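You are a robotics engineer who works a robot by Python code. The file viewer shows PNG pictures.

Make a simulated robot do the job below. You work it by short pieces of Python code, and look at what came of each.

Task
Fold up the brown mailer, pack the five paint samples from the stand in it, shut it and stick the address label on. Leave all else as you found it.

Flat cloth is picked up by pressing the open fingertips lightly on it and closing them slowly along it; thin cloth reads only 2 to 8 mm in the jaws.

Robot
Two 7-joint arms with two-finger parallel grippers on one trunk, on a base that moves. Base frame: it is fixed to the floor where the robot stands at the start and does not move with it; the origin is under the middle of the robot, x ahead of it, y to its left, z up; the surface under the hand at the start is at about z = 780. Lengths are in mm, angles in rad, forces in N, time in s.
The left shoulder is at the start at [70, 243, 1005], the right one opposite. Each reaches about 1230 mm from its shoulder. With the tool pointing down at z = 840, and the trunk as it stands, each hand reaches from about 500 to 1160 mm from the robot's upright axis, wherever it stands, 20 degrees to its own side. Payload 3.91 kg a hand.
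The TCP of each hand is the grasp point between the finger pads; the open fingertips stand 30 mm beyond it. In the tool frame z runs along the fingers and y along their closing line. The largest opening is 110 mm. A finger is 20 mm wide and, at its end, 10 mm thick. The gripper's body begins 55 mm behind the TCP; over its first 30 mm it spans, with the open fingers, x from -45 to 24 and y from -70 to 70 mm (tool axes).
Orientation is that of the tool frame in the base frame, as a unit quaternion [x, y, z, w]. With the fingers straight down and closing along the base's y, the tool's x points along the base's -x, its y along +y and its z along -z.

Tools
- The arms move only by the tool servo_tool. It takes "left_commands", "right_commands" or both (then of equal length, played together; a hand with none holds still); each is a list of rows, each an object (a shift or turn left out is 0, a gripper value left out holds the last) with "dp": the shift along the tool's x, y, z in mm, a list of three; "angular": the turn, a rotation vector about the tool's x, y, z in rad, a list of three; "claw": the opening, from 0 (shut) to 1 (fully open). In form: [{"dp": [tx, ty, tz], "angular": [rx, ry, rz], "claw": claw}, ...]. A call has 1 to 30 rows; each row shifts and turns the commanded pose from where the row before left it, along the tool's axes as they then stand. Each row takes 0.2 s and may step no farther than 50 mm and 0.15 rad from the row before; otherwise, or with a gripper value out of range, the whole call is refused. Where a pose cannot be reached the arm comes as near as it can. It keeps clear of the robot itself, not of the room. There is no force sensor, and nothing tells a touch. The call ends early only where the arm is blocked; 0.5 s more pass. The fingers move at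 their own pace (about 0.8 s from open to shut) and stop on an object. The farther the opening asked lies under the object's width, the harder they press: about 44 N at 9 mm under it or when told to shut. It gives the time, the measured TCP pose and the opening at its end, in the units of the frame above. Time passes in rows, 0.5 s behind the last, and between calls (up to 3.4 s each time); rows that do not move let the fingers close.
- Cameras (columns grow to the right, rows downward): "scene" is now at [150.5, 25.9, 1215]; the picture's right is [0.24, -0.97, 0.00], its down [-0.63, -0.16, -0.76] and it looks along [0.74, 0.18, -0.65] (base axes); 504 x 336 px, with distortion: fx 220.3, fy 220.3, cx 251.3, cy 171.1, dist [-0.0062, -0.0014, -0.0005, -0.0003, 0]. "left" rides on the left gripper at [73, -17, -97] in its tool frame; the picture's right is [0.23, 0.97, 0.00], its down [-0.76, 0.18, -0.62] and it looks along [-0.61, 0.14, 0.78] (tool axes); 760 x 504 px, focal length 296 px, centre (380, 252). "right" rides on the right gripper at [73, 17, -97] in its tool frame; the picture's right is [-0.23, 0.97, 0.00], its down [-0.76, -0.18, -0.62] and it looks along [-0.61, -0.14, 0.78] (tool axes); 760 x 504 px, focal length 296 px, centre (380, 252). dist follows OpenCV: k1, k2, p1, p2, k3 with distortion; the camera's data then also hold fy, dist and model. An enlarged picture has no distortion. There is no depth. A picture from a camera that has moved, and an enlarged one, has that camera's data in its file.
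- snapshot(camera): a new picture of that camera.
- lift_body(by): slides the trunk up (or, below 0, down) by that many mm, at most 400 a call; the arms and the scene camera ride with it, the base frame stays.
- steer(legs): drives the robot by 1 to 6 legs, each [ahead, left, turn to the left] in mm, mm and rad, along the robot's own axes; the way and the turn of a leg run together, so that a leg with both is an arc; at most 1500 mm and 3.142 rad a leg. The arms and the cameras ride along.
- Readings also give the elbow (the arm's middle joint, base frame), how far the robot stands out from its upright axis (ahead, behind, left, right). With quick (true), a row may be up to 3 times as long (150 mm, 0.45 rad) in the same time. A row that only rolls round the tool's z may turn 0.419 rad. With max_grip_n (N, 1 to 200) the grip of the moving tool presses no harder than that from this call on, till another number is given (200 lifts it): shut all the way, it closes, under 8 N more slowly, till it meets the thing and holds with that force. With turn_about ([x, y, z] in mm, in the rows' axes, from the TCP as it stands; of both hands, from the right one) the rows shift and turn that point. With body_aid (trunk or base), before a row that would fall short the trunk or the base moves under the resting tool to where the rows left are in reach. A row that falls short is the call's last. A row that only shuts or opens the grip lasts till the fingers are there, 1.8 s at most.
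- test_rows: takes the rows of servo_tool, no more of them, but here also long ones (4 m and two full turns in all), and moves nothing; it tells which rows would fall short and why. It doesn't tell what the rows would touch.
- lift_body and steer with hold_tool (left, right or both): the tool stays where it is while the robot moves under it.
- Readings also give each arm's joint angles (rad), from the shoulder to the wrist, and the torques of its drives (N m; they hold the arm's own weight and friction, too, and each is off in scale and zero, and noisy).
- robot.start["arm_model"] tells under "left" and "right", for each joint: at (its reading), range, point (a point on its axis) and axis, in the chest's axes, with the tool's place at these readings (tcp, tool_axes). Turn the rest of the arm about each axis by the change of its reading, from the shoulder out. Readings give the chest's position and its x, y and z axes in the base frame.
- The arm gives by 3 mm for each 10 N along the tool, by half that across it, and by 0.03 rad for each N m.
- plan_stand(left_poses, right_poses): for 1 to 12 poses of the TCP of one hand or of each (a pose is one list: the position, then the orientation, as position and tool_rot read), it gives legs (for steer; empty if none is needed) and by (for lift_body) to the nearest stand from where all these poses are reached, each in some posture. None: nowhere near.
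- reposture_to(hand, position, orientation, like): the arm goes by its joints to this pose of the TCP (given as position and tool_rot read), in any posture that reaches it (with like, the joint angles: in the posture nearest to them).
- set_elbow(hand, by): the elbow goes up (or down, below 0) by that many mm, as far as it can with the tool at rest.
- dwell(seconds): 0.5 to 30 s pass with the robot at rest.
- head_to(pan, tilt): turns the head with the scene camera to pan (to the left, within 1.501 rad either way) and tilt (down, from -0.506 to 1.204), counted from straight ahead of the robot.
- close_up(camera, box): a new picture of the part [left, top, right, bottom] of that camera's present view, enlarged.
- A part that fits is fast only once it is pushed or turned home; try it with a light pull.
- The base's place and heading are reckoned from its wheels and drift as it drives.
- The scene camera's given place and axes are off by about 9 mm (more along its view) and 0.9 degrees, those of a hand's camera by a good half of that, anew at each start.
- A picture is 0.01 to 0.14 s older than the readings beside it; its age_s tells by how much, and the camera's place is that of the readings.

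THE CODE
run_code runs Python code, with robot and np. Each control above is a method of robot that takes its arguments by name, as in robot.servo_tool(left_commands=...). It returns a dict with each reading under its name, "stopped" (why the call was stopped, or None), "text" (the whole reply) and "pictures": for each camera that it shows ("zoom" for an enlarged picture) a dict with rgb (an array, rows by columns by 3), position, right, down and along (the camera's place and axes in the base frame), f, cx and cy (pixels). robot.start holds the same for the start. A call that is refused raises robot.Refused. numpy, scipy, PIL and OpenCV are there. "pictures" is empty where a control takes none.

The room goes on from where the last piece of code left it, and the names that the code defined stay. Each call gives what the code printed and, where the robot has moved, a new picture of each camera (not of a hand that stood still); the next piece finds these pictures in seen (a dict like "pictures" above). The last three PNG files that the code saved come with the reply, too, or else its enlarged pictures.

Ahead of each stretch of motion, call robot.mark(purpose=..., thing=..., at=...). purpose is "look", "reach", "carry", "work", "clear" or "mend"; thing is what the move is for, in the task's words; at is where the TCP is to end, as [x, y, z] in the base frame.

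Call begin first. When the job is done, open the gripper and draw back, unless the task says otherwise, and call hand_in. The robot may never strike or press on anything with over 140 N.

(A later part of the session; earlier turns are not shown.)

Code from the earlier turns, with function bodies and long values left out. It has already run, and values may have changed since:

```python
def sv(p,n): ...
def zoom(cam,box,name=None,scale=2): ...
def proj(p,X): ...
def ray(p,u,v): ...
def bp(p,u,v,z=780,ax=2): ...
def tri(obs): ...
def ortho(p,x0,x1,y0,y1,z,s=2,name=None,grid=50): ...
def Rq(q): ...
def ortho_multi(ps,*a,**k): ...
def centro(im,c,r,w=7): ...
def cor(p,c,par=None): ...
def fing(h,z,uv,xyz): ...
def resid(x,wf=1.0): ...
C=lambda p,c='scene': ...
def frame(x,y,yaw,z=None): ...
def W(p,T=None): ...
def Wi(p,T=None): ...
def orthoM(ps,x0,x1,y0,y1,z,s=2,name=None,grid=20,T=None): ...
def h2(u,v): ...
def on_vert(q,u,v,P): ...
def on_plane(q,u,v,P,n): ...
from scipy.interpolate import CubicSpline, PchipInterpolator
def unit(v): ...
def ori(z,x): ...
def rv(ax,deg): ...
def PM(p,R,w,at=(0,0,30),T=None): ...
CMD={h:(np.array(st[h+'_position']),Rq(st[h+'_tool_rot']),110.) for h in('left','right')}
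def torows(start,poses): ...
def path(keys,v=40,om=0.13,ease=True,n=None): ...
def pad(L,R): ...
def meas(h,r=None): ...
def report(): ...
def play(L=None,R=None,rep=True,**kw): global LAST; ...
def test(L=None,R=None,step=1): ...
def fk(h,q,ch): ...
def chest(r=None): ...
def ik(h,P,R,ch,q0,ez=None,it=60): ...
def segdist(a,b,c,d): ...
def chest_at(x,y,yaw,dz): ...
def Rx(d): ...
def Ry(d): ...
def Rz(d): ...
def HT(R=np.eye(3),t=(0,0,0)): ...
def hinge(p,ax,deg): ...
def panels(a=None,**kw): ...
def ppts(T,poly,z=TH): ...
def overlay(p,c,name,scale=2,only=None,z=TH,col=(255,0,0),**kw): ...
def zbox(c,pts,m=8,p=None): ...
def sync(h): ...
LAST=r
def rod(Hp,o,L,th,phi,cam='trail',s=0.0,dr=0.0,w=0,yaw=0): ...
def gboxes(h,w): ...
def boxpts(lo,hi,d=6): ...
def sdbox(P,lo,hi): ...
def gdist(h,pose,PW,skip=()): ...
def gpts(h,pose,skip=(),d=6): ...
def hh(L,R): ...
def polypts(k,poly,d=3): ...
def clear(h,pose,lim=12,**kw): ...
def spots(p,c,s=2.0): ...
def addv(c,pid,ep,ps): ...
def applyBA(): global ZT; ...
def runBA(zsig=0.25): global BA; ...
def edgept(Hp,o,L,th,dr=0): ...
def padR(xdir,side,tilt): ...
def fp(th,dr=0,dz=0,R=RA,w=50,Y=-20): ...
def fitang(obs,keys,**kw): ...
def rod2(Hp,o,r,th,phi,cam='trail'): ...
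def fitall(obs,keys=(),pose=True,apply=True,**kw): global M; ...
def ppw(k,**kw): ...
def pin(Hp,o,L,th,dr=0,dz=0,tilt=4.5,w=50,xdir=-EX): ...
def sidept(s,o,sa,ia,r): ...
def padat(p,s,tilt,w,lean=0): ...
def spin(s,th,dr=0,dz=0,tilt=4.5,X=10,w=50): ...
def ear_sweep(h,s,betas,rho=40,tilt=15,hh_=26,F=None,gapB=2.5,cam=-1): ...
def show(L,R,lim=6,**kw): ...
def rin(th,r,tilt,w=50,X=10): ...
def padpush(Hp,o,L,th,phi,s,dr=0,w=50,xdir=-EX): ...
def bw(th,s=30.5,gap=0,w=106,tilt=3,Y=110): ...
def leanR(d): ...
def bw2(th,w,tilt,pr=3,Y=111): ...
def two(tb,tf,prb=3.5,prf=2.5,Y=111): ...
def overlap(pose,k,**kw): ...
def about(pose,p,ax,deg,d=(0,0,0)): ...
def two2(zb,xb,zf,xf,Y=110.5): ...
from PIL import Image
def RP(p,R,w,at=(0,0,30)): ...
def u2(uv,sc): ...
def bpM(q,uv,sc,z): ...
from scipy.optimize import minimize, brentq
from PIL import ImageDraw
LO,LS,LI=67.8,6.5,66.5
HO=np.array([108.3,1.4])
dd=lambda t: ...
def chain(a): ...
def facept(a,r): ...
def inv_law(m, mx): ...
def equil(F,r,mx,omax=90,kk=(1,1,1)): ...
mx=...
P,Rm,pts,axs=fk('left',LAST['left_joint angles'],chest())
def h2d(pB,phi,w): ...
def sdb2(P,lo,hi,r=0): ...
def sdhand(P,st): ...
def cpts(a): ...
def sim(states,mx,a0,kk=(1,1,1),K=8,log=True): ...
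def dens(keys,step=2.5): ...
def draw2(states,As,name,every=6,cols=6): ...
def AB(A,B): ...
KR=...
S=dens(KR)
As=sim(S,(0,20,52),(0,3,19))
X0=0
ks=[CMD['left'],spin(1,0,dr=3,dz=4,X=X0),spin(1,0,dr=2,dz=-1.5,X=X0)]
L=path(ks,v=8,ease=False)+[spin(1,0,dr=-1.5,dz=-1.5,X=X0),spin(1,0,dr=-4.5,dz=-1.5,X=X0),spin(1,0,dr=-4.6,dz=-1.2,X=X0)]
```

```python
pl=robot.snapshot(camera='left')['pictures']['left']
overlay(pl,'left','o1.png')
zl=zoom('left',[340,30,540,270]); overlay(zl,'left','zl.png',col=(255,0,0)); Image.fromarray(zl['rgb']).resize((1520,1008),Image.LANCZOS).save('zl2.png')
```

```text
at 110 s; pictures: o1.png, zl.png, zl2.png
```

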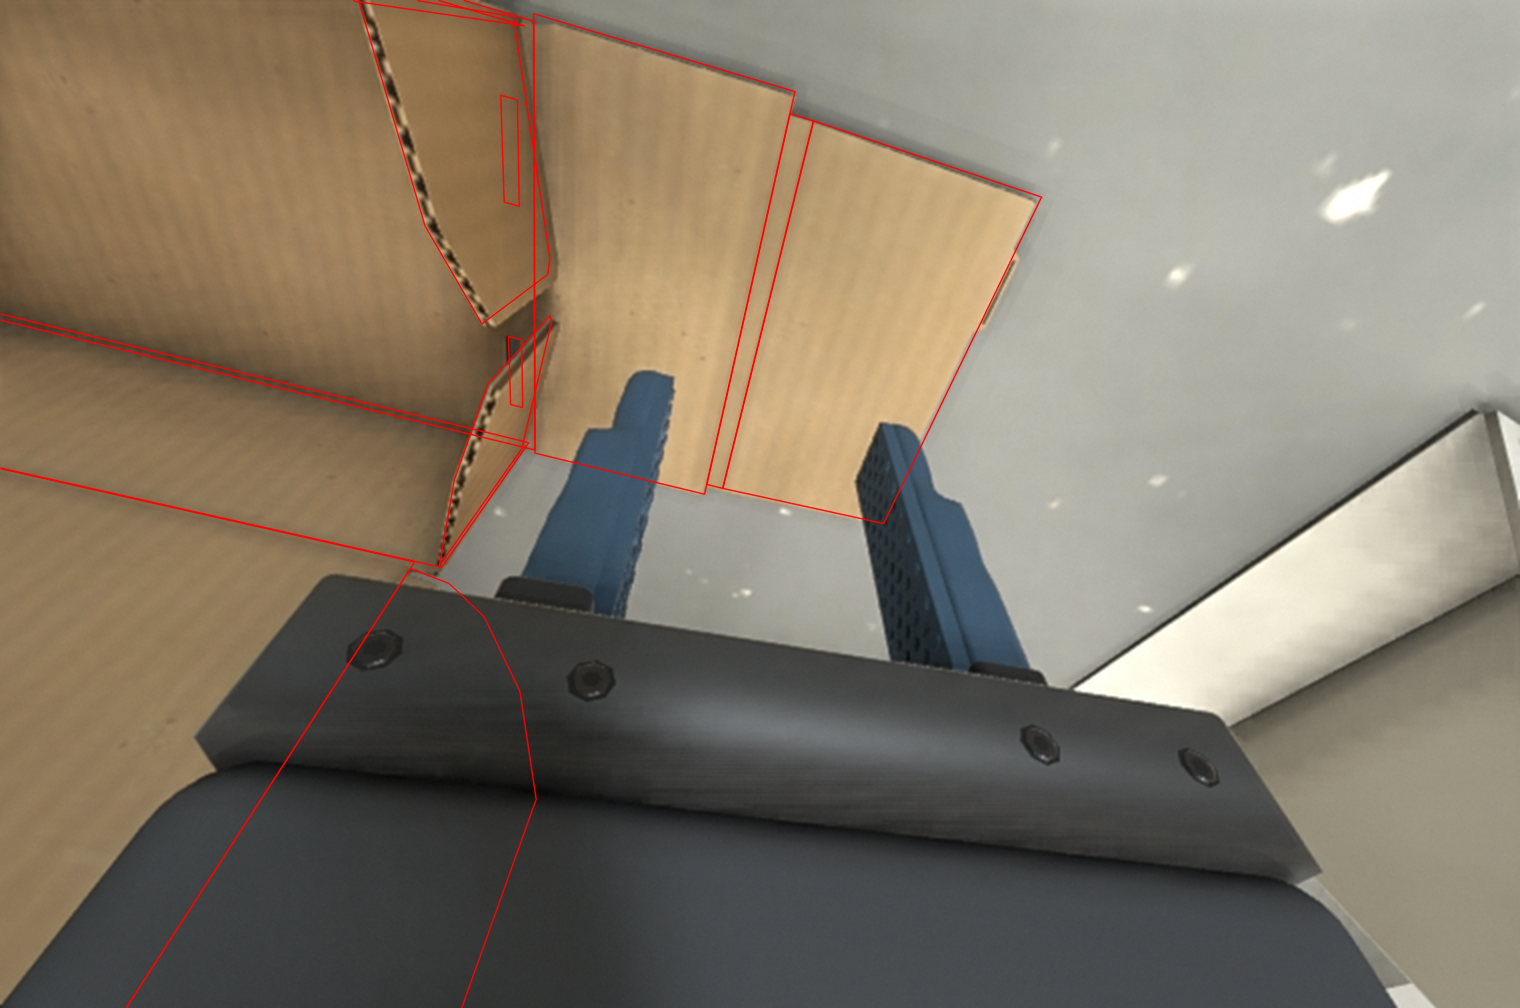

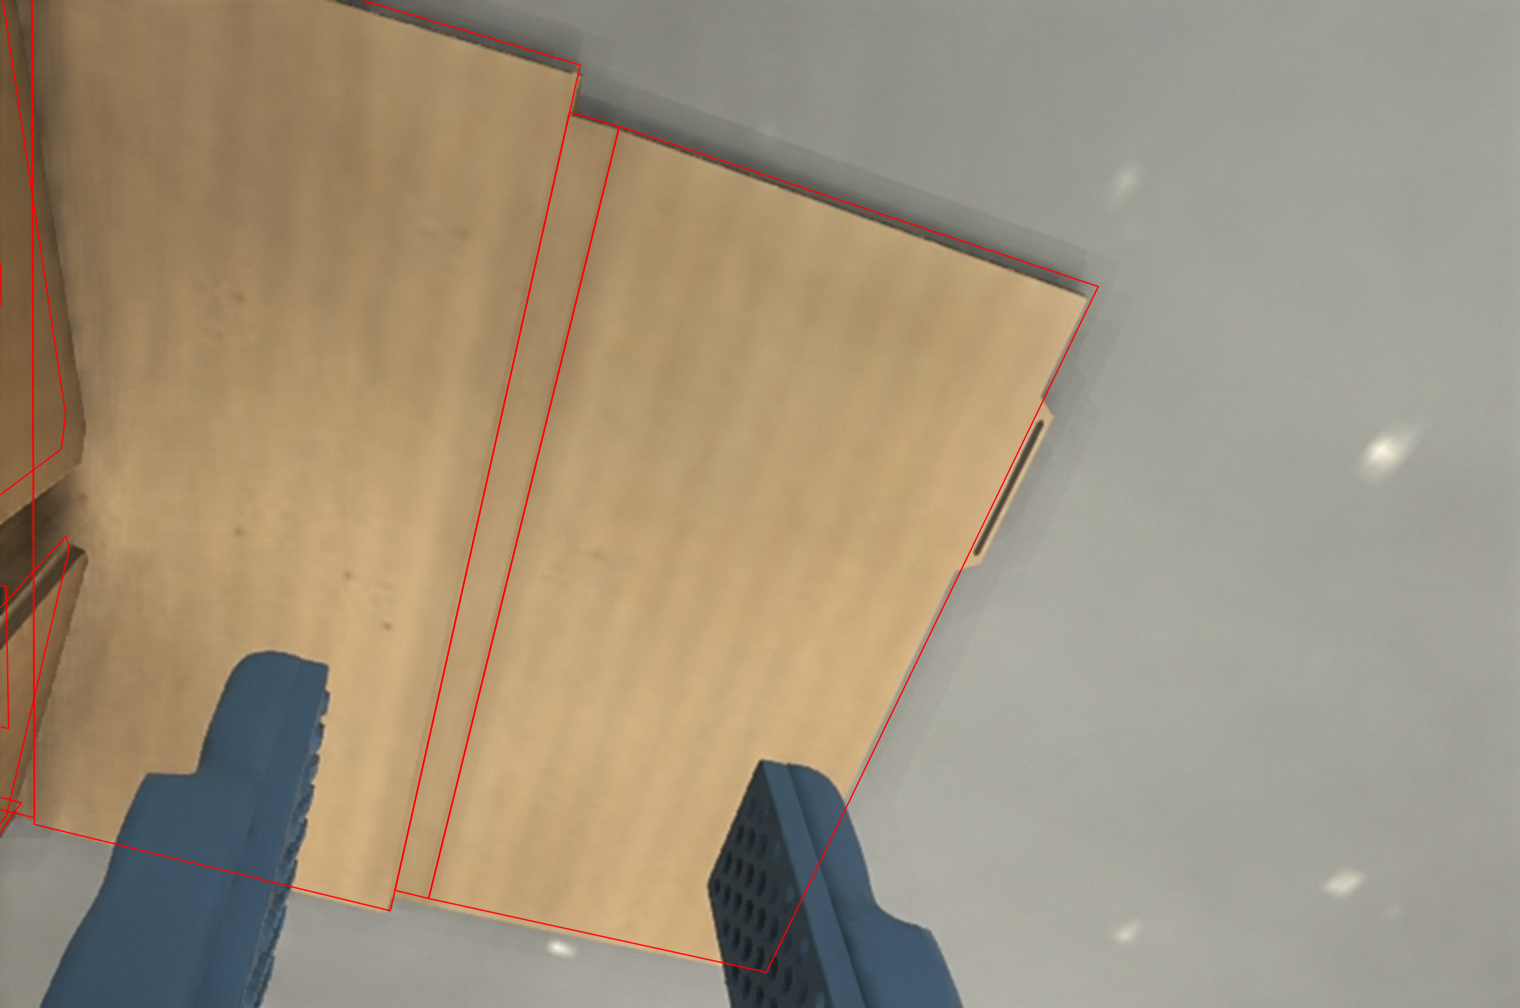

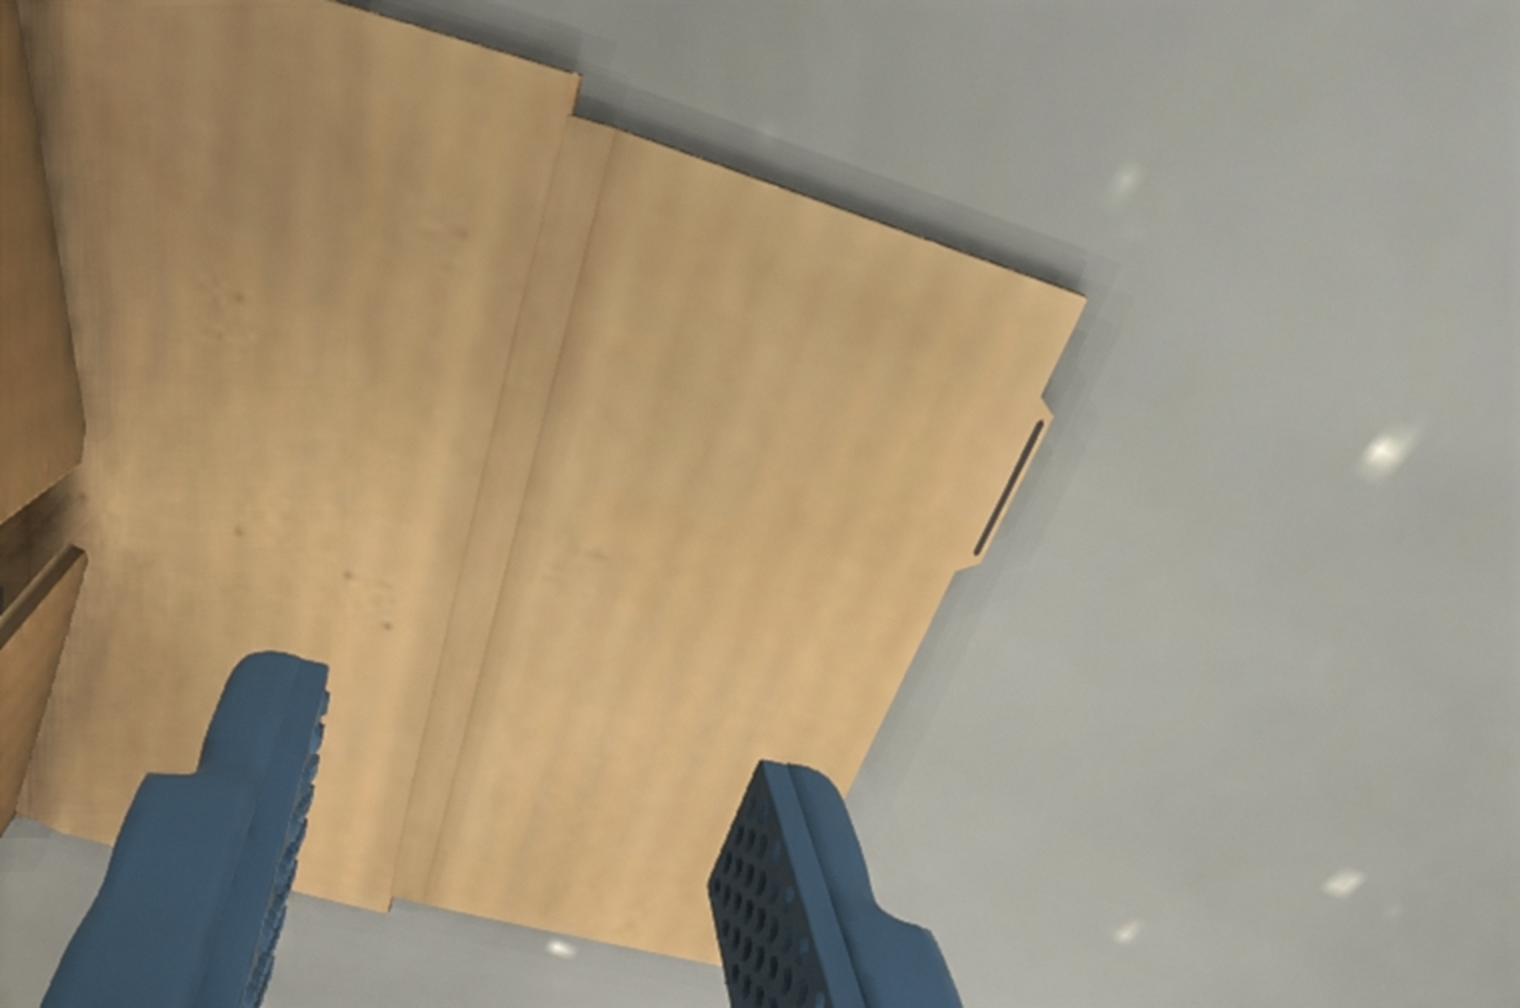

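```python
ks=[CMD['left'],spin(1,0,dr=2,dz=22,X=X0),spin(1,0,dr=4,dz=4,X=X0),spin(1,0,dr=3.5,dz=-2,X=X0)]
L=path(ks,v=20)
robot.mark(purpose='mend',thing='left inner side panel of the mailer',at=L[-1][0].tolist())
play(L=L)
z1=zoom('left',[400,170,500,270],'z1.png')
play(L=[spin(1,0,dr=-1,dz=-2,X=X0),spin(1,0,dr=-4.6,dz=-2,X=X0)])
z2=zoom('left',[400,170,500,270],'z2.png')
```

```text
left tipM [  0.7 228.1   2.7] err(M) [0.7 1.2 2.7] rot [-0.  -0.   0.1] w 50.4 elbow [ 479.  534. 1072.] q [ 1.49  0.86 -1.66  1.99  1.48 -1.38  1.22]
right tipM [  16.3 -104.9   22.3] err(M) [1.6 1.9 4.7] rot [ 1.2 -0.3  0.1] w 2.4 elbow [ 699. -714.  982.] q [ 1.23  0.88 -1.46  2.18 -2.52  1.34 -1.87]
left tipM [  1.3 223.    2.6] err(M) [1.3 3.9 2.6] rot [ 0.5 -0.1  0.1] w 51.7 elbow [ 484.  526. 1070.] q [ 1.49  0.84 -1.66  1.98  1.47 -1.39  1.24]
right tipM [  16.6 -104.9   22.2] err(M) [1.9 1.9 4.6] rot [ 1.3 -0.3  0.2] w 2.4 elbow [ 699. -714.  982.] q [ 1.23  0.88 -1.46  2.18 -2.52  1.34 -1.87]
at 112 s; pictures: scene, left, z1.png, z2.png
```

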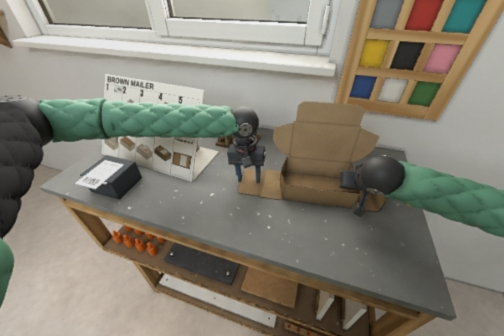

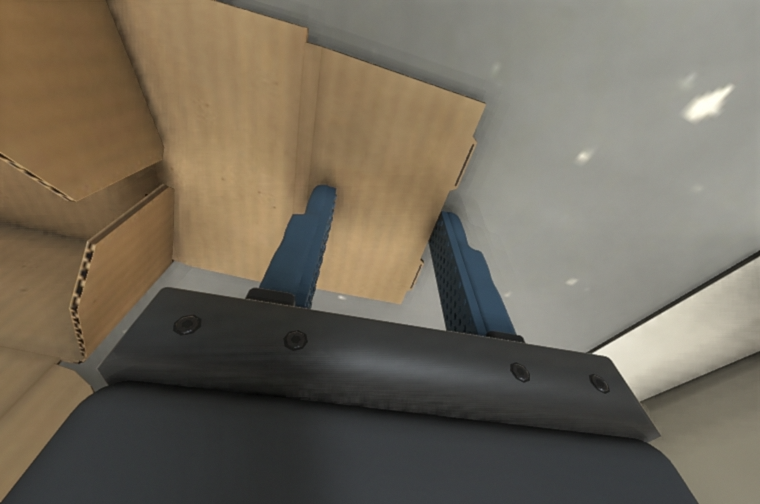

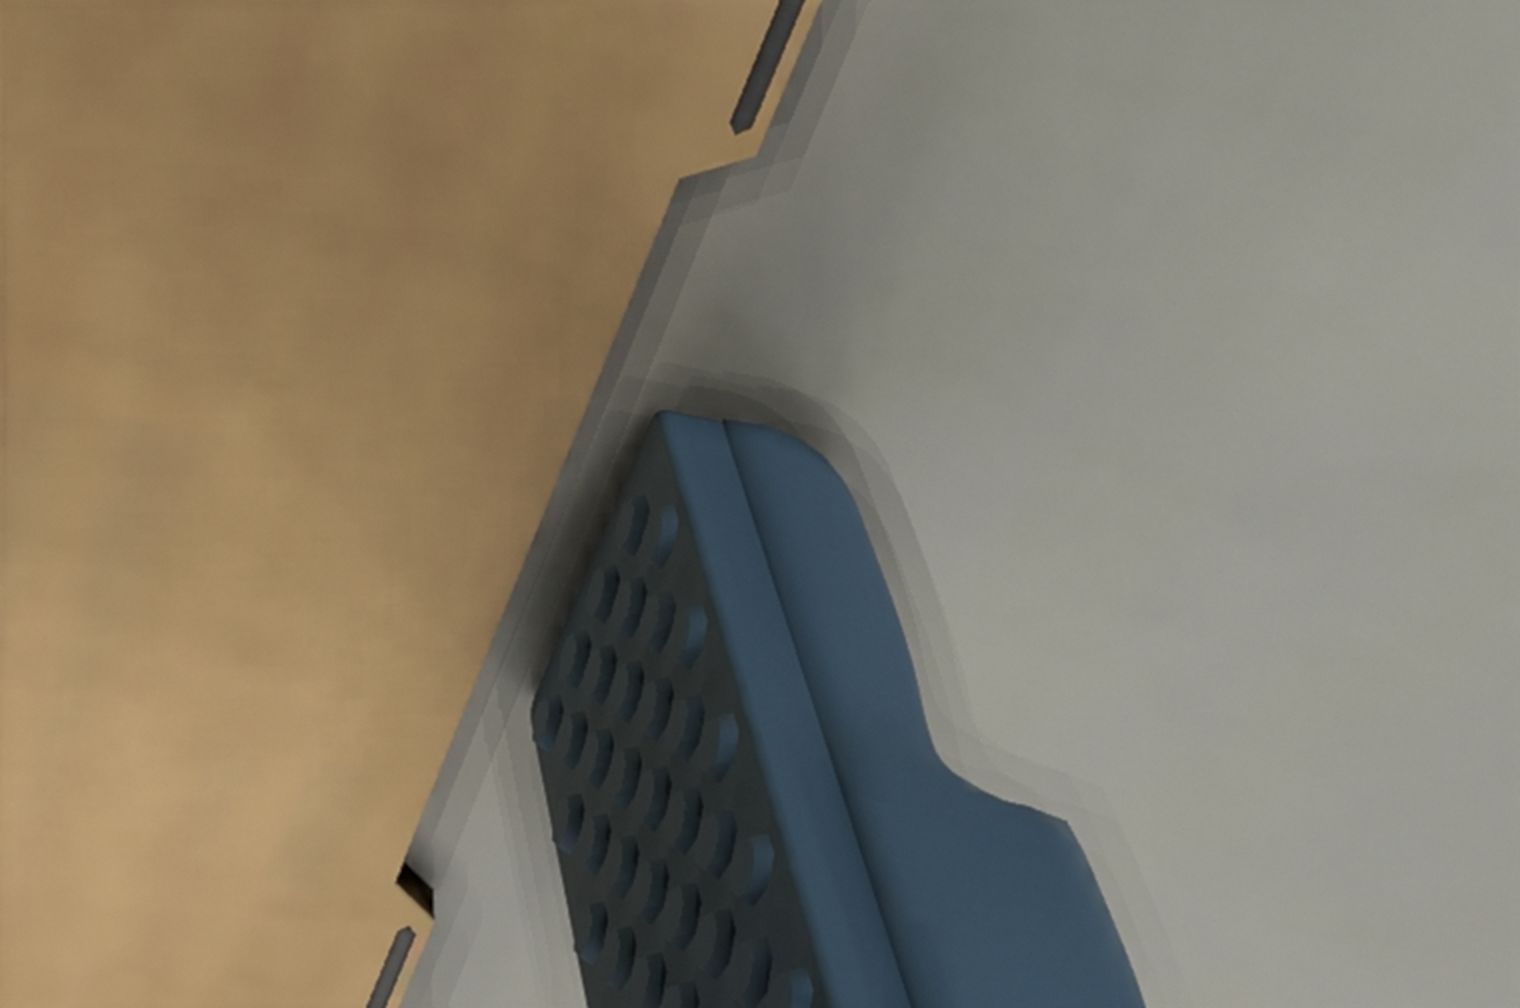

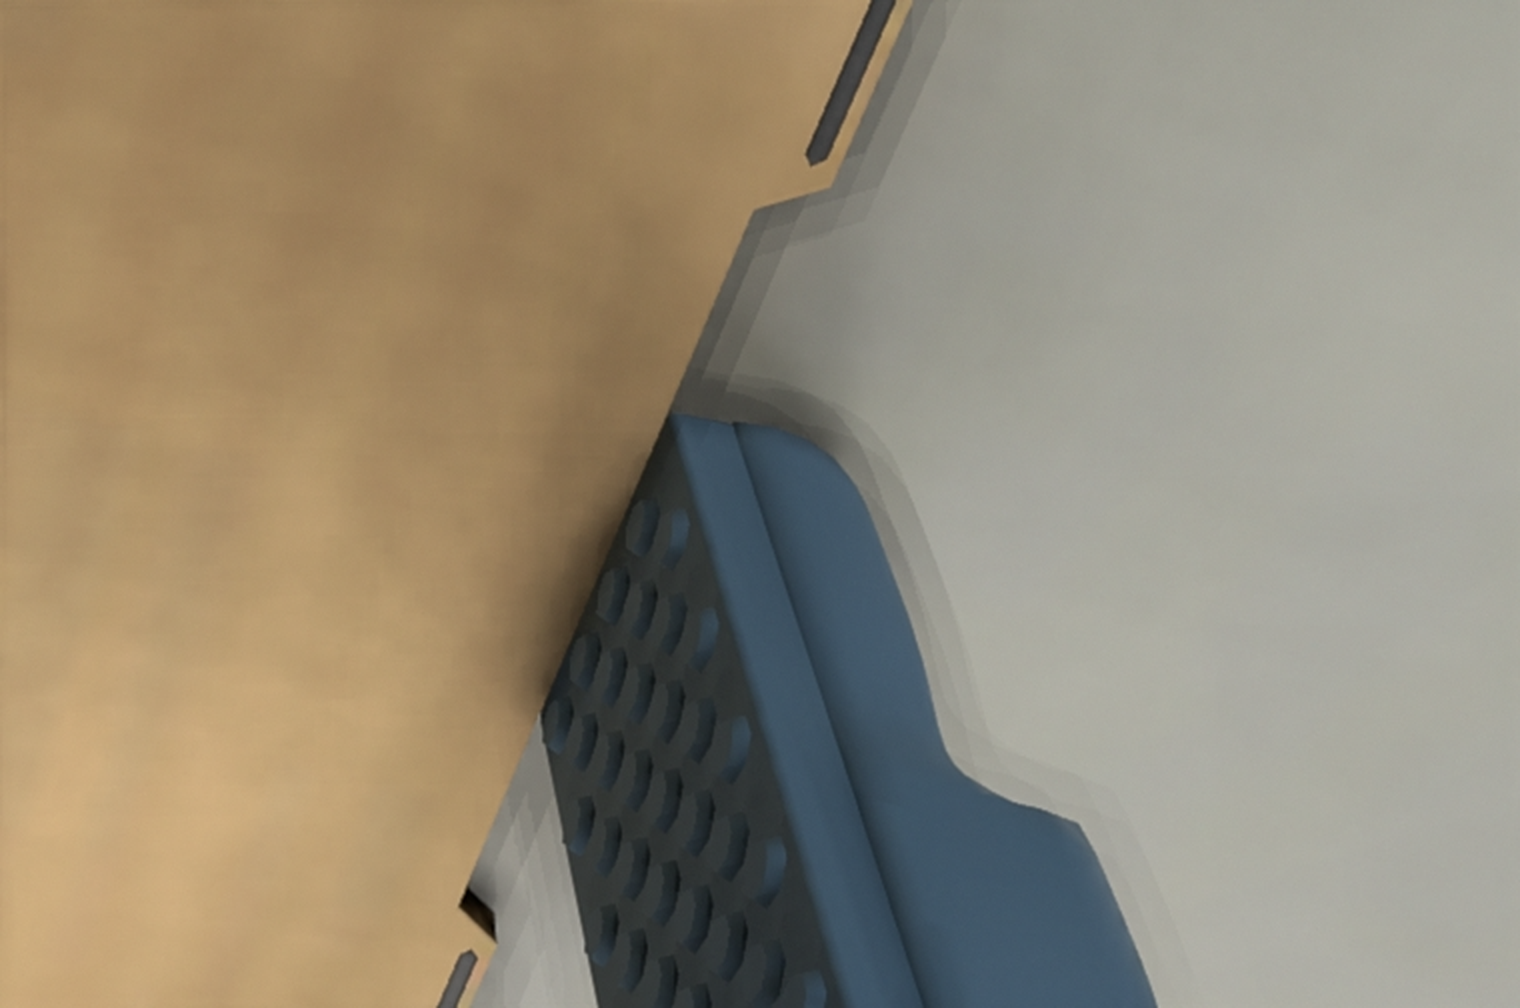

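```python
play(L=[spin(1,0,dr=-5.5,dz=-0.8,X=X0),spin(1,2,dr=-5.5,dz=-0.5,X=X0),spin(1,6,dr=-5.5,dz=-0.5,X=X0)])
z2=zoom('left',[400,170,500,270],'z2.png'); zs=zoom('scene',[225,155,300,205],'zs.png')
```

```text
left tipM [ -0.3 220.3   6.6] err(M) [-0.3  2.4 -1.5] rot [0.4 0.  0.1] w 51.7 elbow [ 486.  526. 1070.] q [ 1.49  0.84 -1.66  1.99  1.48 -1.39  1.24]
right tipM [  15.6 -107.1   20.6] err(M) [ 0.8 -0.4  3. ] rot [ 1.4 -0.4  0.2] w 2.4 elbow [ 702. -715.  983.] q [ 1.23  0.88 -1.46  2.18 -2.51  1.33 -1.87]
at 113 s; pictures: scene, left, z2.png, zs.png
```

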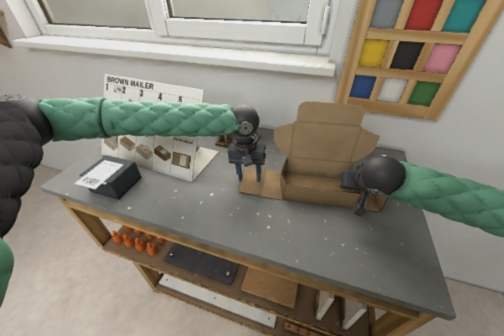

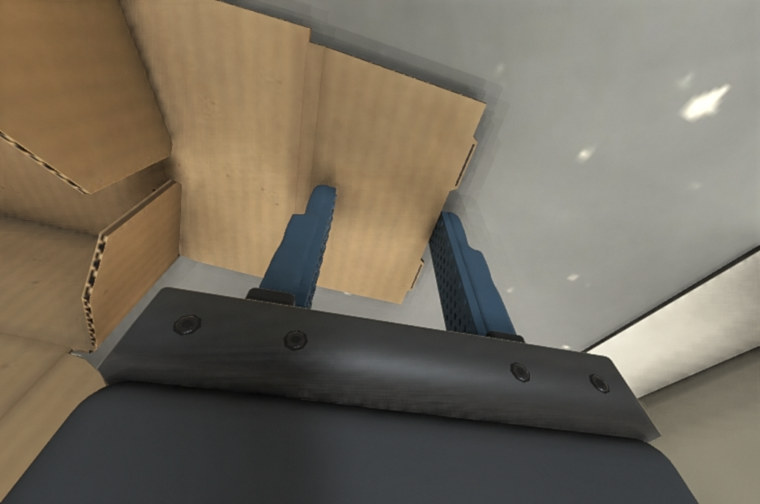

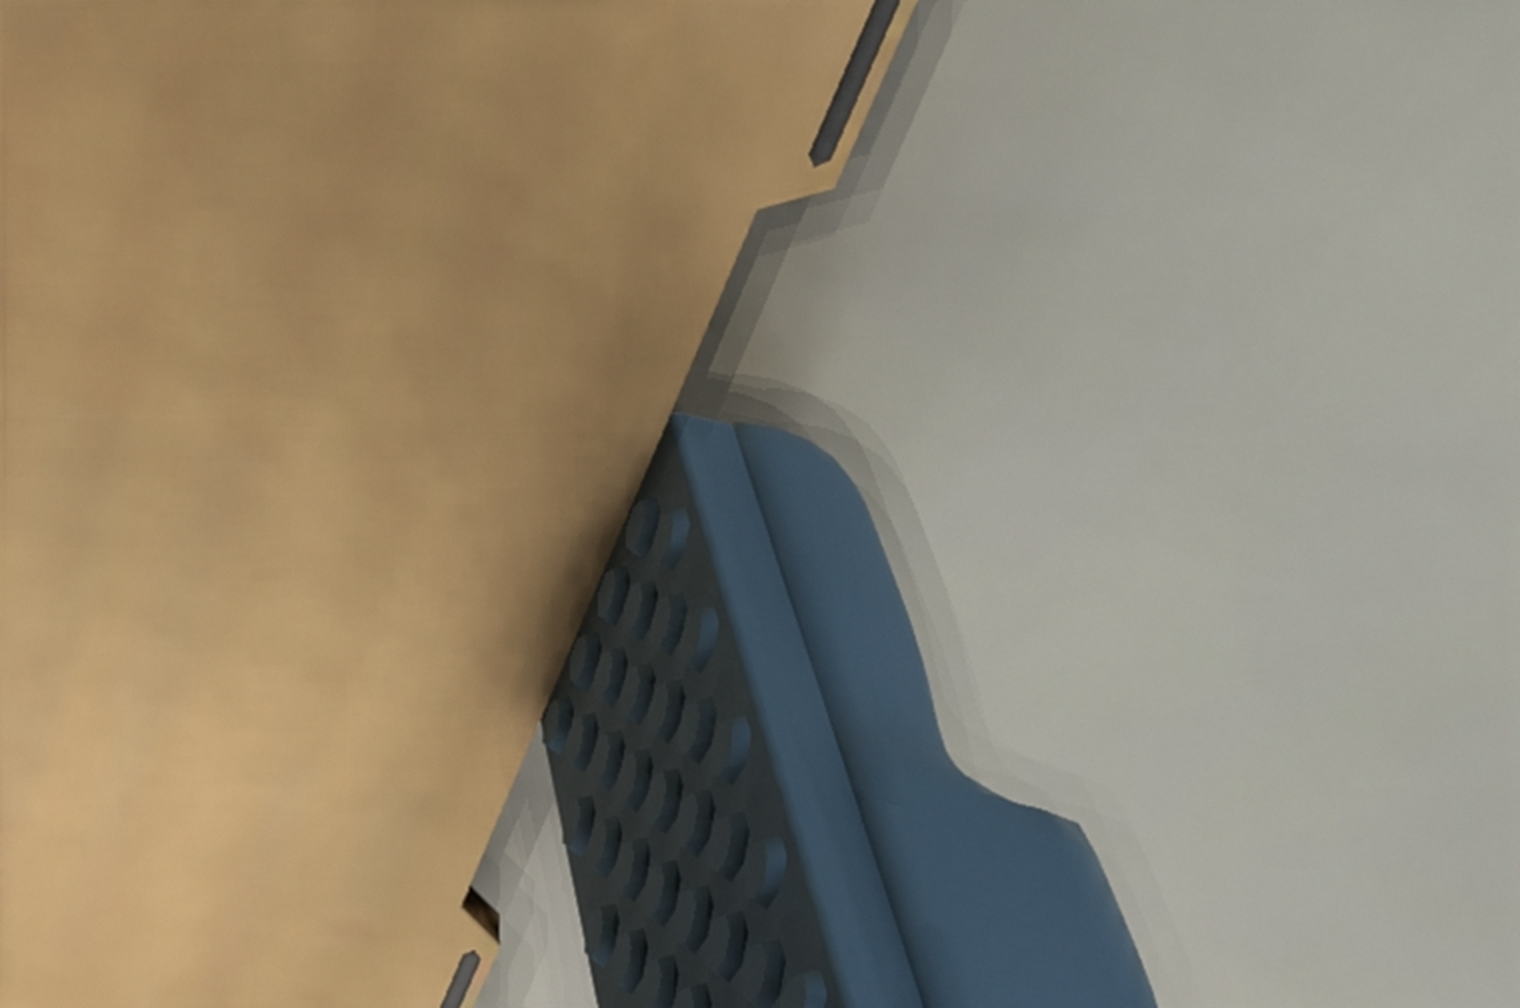

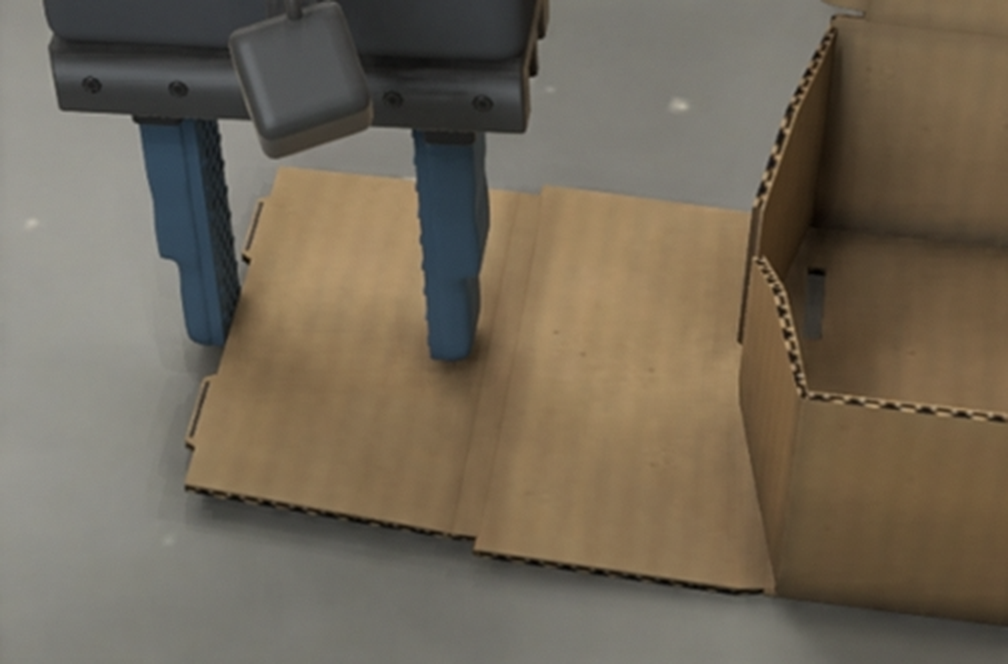

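```python
L=[spin(1,th,dr=dr,dz=dz,X=X0) for th,dr,dz in[(9,-6,-0.5),(14,-6,-0.5),(20,-6,-0.5),(27,-6,-0.5),(35,-5.8,-0.5),(44,-5.6,-0.5),(53,-5.4,-0.5),(60,-5.2,-0.5)]]
robot.mark(purpose='work',thing='left inner side panel of the mailer',at=L[-1][0].tolist())
play(L=L)
z2=zoom('left',[400,170,500,270],'z2.png'); zs=zoom('scene',[225,145,310,205],'zs.png')
```

```text
left tipM [ -0.6 187.6  58.6] err(M) [-0.6 -0.5  0.7] rot [-0.1 -0.   0.1] w 50.4 elbow [ 506.  514. 1096.] q [ 1.54  0.8  -1.62  1.99  1.54 -1.44  1.28]
right tipM [  16.1 -105.7   20.9] err(M) [1.4 1.1 3.3] rot [ 1.2 -0.3 -0. ] w 2.4 elbow [ 702. -712.  984.] q [ 1.22  0.88 -1.46  2.18 -2.52  1.34 -1.87]
at 115 s; pictures: scene, left, z2.png, zs.png
```

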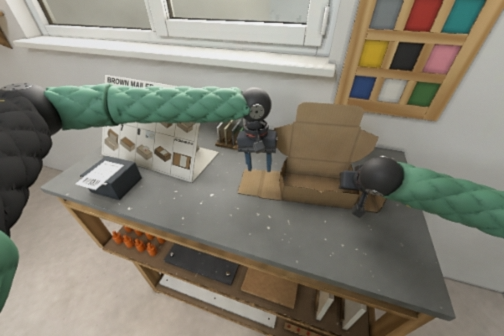

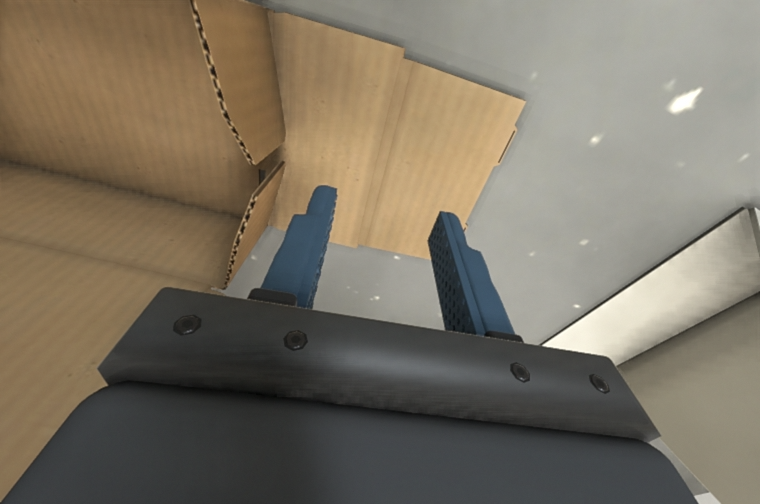

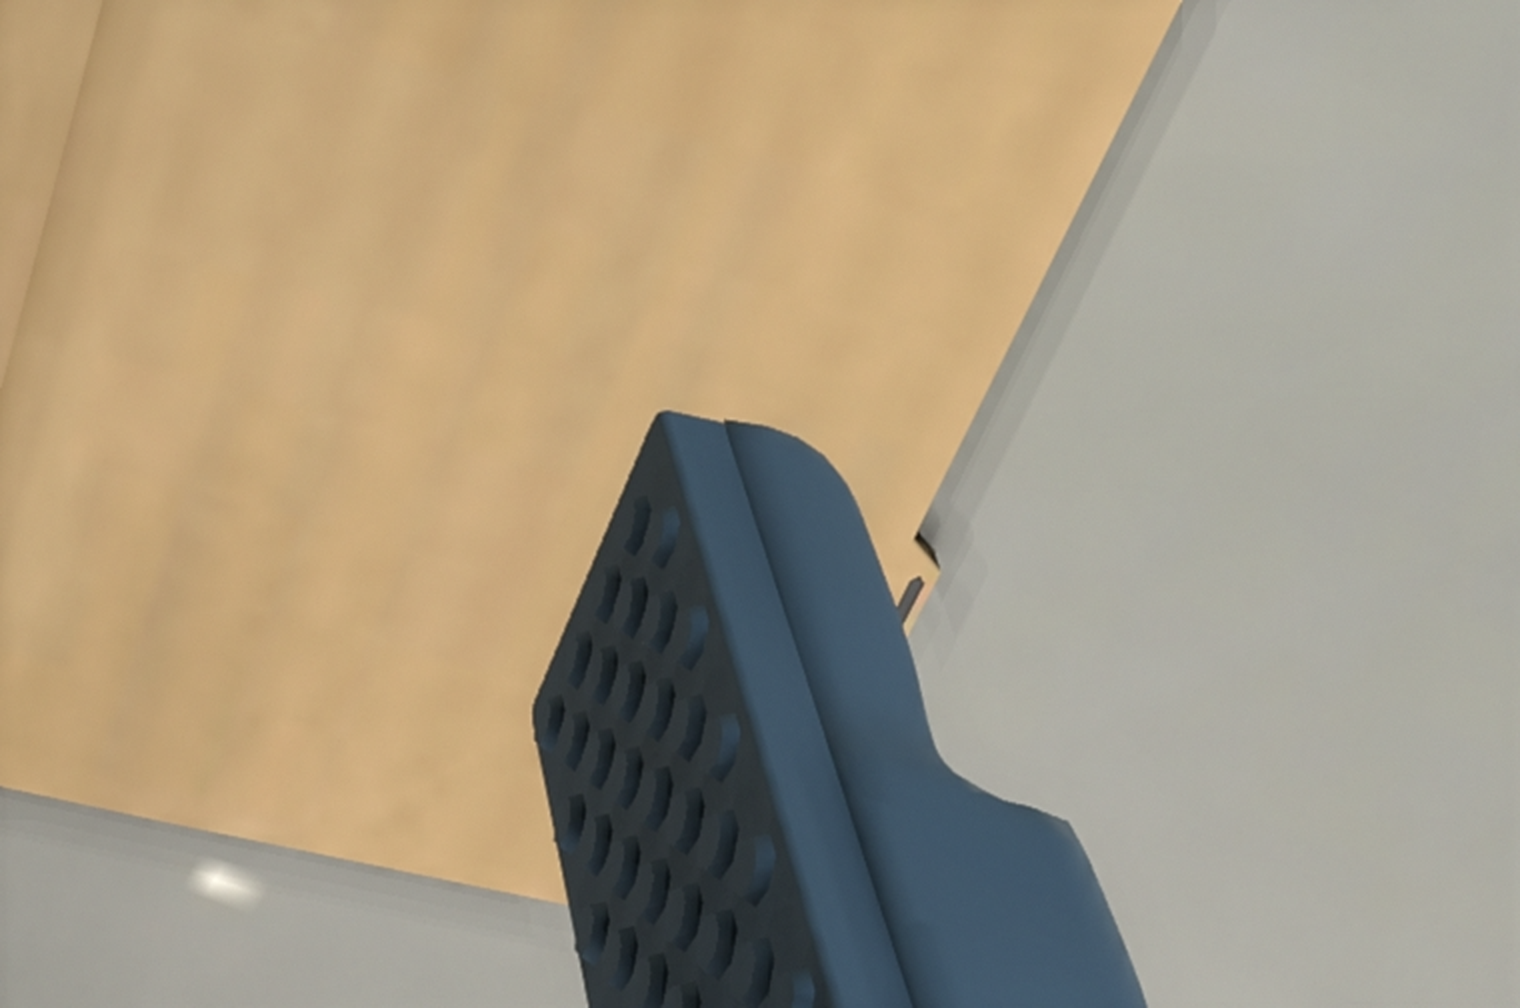

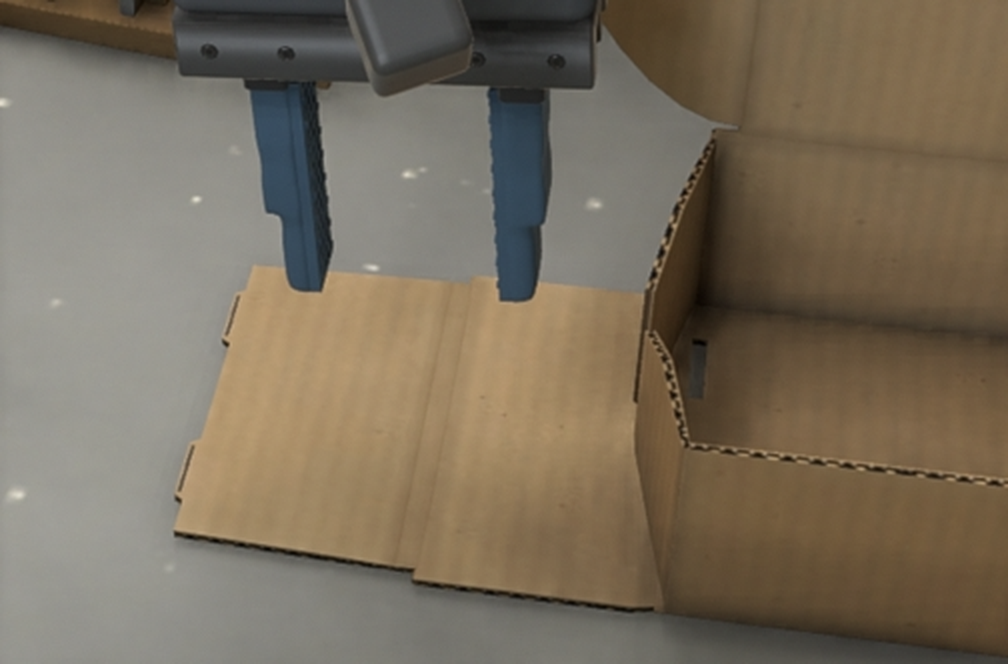

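```python
W0=78
def sp2(th,dr,dz,tilt): return spin(1,th,dr=dr,dz=dz,tilt=tilt,X=X0,w=W0)
ks=[CMD['left'],sp2(0,0,24,3),sp2(0,3.5,4,2.8),sp2(0,3,-1.6,2.8)]
L=path(ks,v=22)+[sp2(0,-1.5,-1.6,2.8),sp2(0,-5.3,-1.4,2.8),sp2(0,-5.5,-0.6,2.4)]
for th,dr,tl in[(3,-5.5,0),(6.5,-5.5,-2.6),(11,-5.5,-5.8),(16,-5.5,-9.3)]: L.append(sp2(th,dr,-0.3,tl))
for p in L[-7:]:
    print(Wi(p[0]+p[1]@np.array([0,W0/2,30])).round(1),Wi(p[0]+p[1]@np.array([0,-W0/2,30])).round(1),Wi(p[0]+p[1]@np.array([0,-W0/2-7,30])).round(1))
robot.mark(purpose='mend',thing='left inner side panel of the mailer',at=L[-1][0].tolist())
play(L=L)
z2=zoom('left',[420,170,520,270],'z2.png'); zs=zoom('scene',[225,155,300,205],'zs.png')
```

```text
[ -0.  246.8  -1.6] [ -0.  168.9   2.2] [ -0.  161.9   2.6]
[ -0.  243.   -1.4] [ -0.  165.1   2.4] [ -0.  158.1   2.8]
[ -0.  242.8  -0.6] [  0.  164.9   2.7] [  0.  157.9   3. ]
[  0.  242.8   3. ] [  0.  164.8   3. ] [  0.  157.8   3. ]
[  0.  242.6   6.9] [ -0.  164.6   3.4] [  0.  157.6   3. ]
[ -0.  241.9  11.9] [ -0.  164.3   4. ] [ -0.  157.4   3.3]
[ -0.  240.8  17.3] [  0.  163.8   4.7] [ -0.  156.9   3.5]
left tipM [  0.8 204.3  12.4] err(M) [0.7 1.7 1.4] rot [ 0.5 -0.   0.1] w 79.1 elbow [ 538.  484. 1091.] q [ 1.55  0.72 -1.72  1.95  1.44 -1.59  1.33]
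right tipM [  16.1 -107.4   20.2] err(M) [ 1.4 -0.6  2.6] rot [ 1.3 -0.3  0.1] w 2.4 elbow [ 700. -714.  985.] q [ 1.23  0.88 -1.46  2.18 -2.52  1.34 -1.87]
at 118 s; pictures: scene, left, z2.png, zs.png
```

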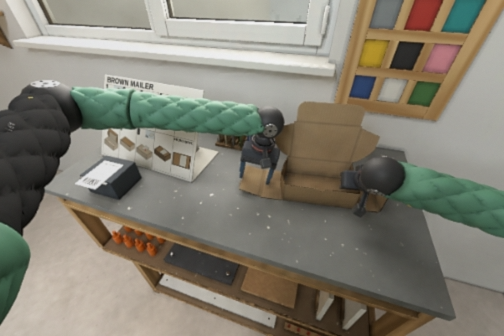

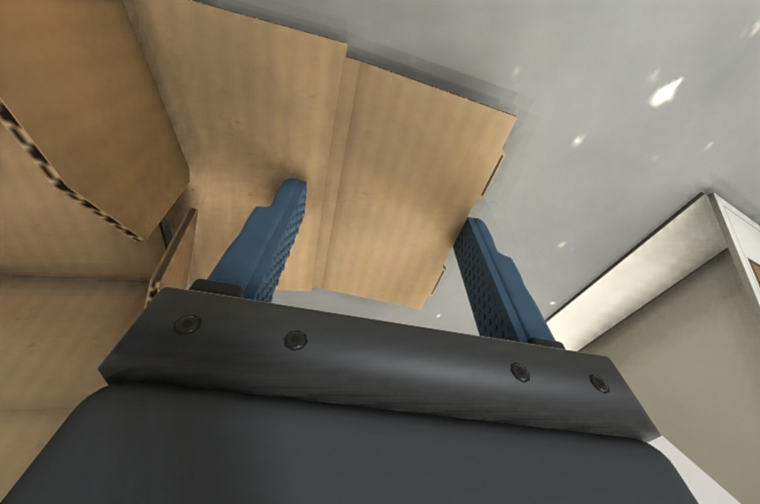

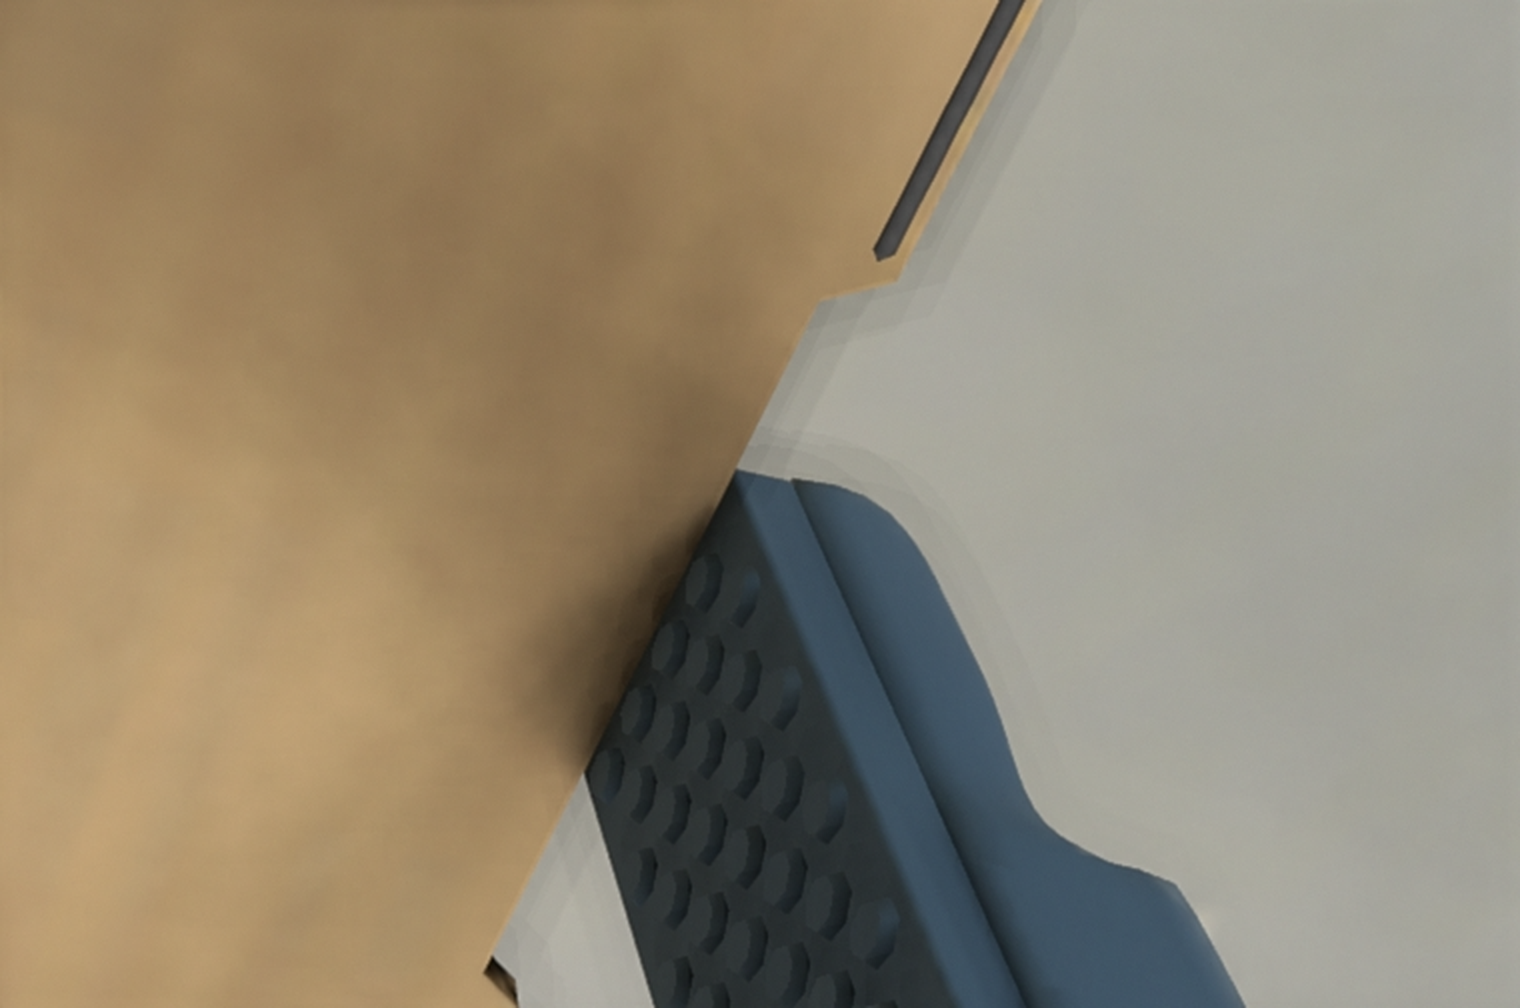

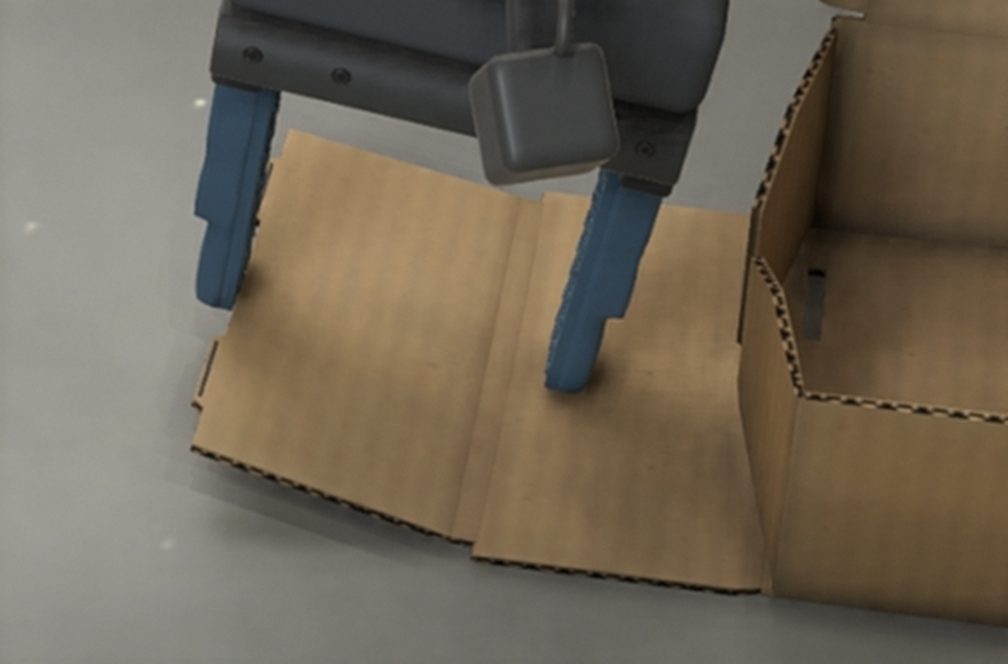

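```python
L=[sp2(th,dr,-0.3,tl) for th,dr,tl in[(21,-5.6,-13),(28,-5.7,-18.3),(35,-5.8,-23),(43,-5.8,-21),(52,-5.6,-15),(60,-5.4,-9)]]
for p in L:
    print(Wi(p[0]+p[1]@np.array([0,W0/2,30])).round(1),Wi(p[0]+p[1]@np.array([0,-W0/2-7,30])).round(1),{k:v for k,v in clear('left',p,lim=15).items() if k not in('iL','sL','table')},hh(p,CMD['right']))
robot.mark(purpose='work',thing='left inner side panel of the mailer',at=L[-1][0].tolist())
play(L=L)
zs=zoom('scene',[225,145,310,205],'zs.png')
```

```text
[ -0.  239.1  22.6] [  0.  156.3   3.4] {'oL': (-0.0, 'f-')} (155.1, 'wr')
[ -0.  236.   29.7] [  0.  155.3   3. ] {'eFL': (12.2, 'g-'), 'eBL': (10.2, 'g-'), 'oL': (-0.4, 'f-')} (130.7, 'wr')
[  0.  232.2  36.3] [ -0.  153.9   3.1] {'eFL': (5.9, 'g-'), 'eBL': (3.9, 'g-'), 'oL': (0.1, 'f-')} (108.9, 'wr')
[  0.  226.9  43.4] [  0.  147.5  12.9] {'eFL': (5.6, 'g-'), 'eBL': (3.6, 'g-'), 'oL': (9.0, 'f-')} (115.0, 'wr')
[  0.  220.   50.5] [  0.  137.9  28.5] {'eFL': (5.3, 'g-'), 'eBL': (3.4, 'g-')} (135.6, 'wr')
[ -0. 213.  56.] [ -0.  129.1  42.7] {'eFL': (6.3, 'f-'), 'eBL': (4.5, 'f-')} (151.8, 'wr')
left tipM [ -1.7 173.4  50.2] err(M) [-1.7 -1.1  0.3] rot [ 0. -0. -0.] w 78.5 elbow [ 554.  466. 1103.] q [ 1.59  0.68 -1.69  1.94  1.5  -1.62  1.36]
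right tipM [  16.6 -106.3   21.5] err(M) [1.9 0.7 3.8] rot [ 1.2 -0.4 -0.2] w 2.4 elbow [ 701. -711.  985.] q [ 1.23  0.88 -1.45  2.18 -2.51  1.35 -1.87]
at 119 s; pictures: scene, left, zs.png
```

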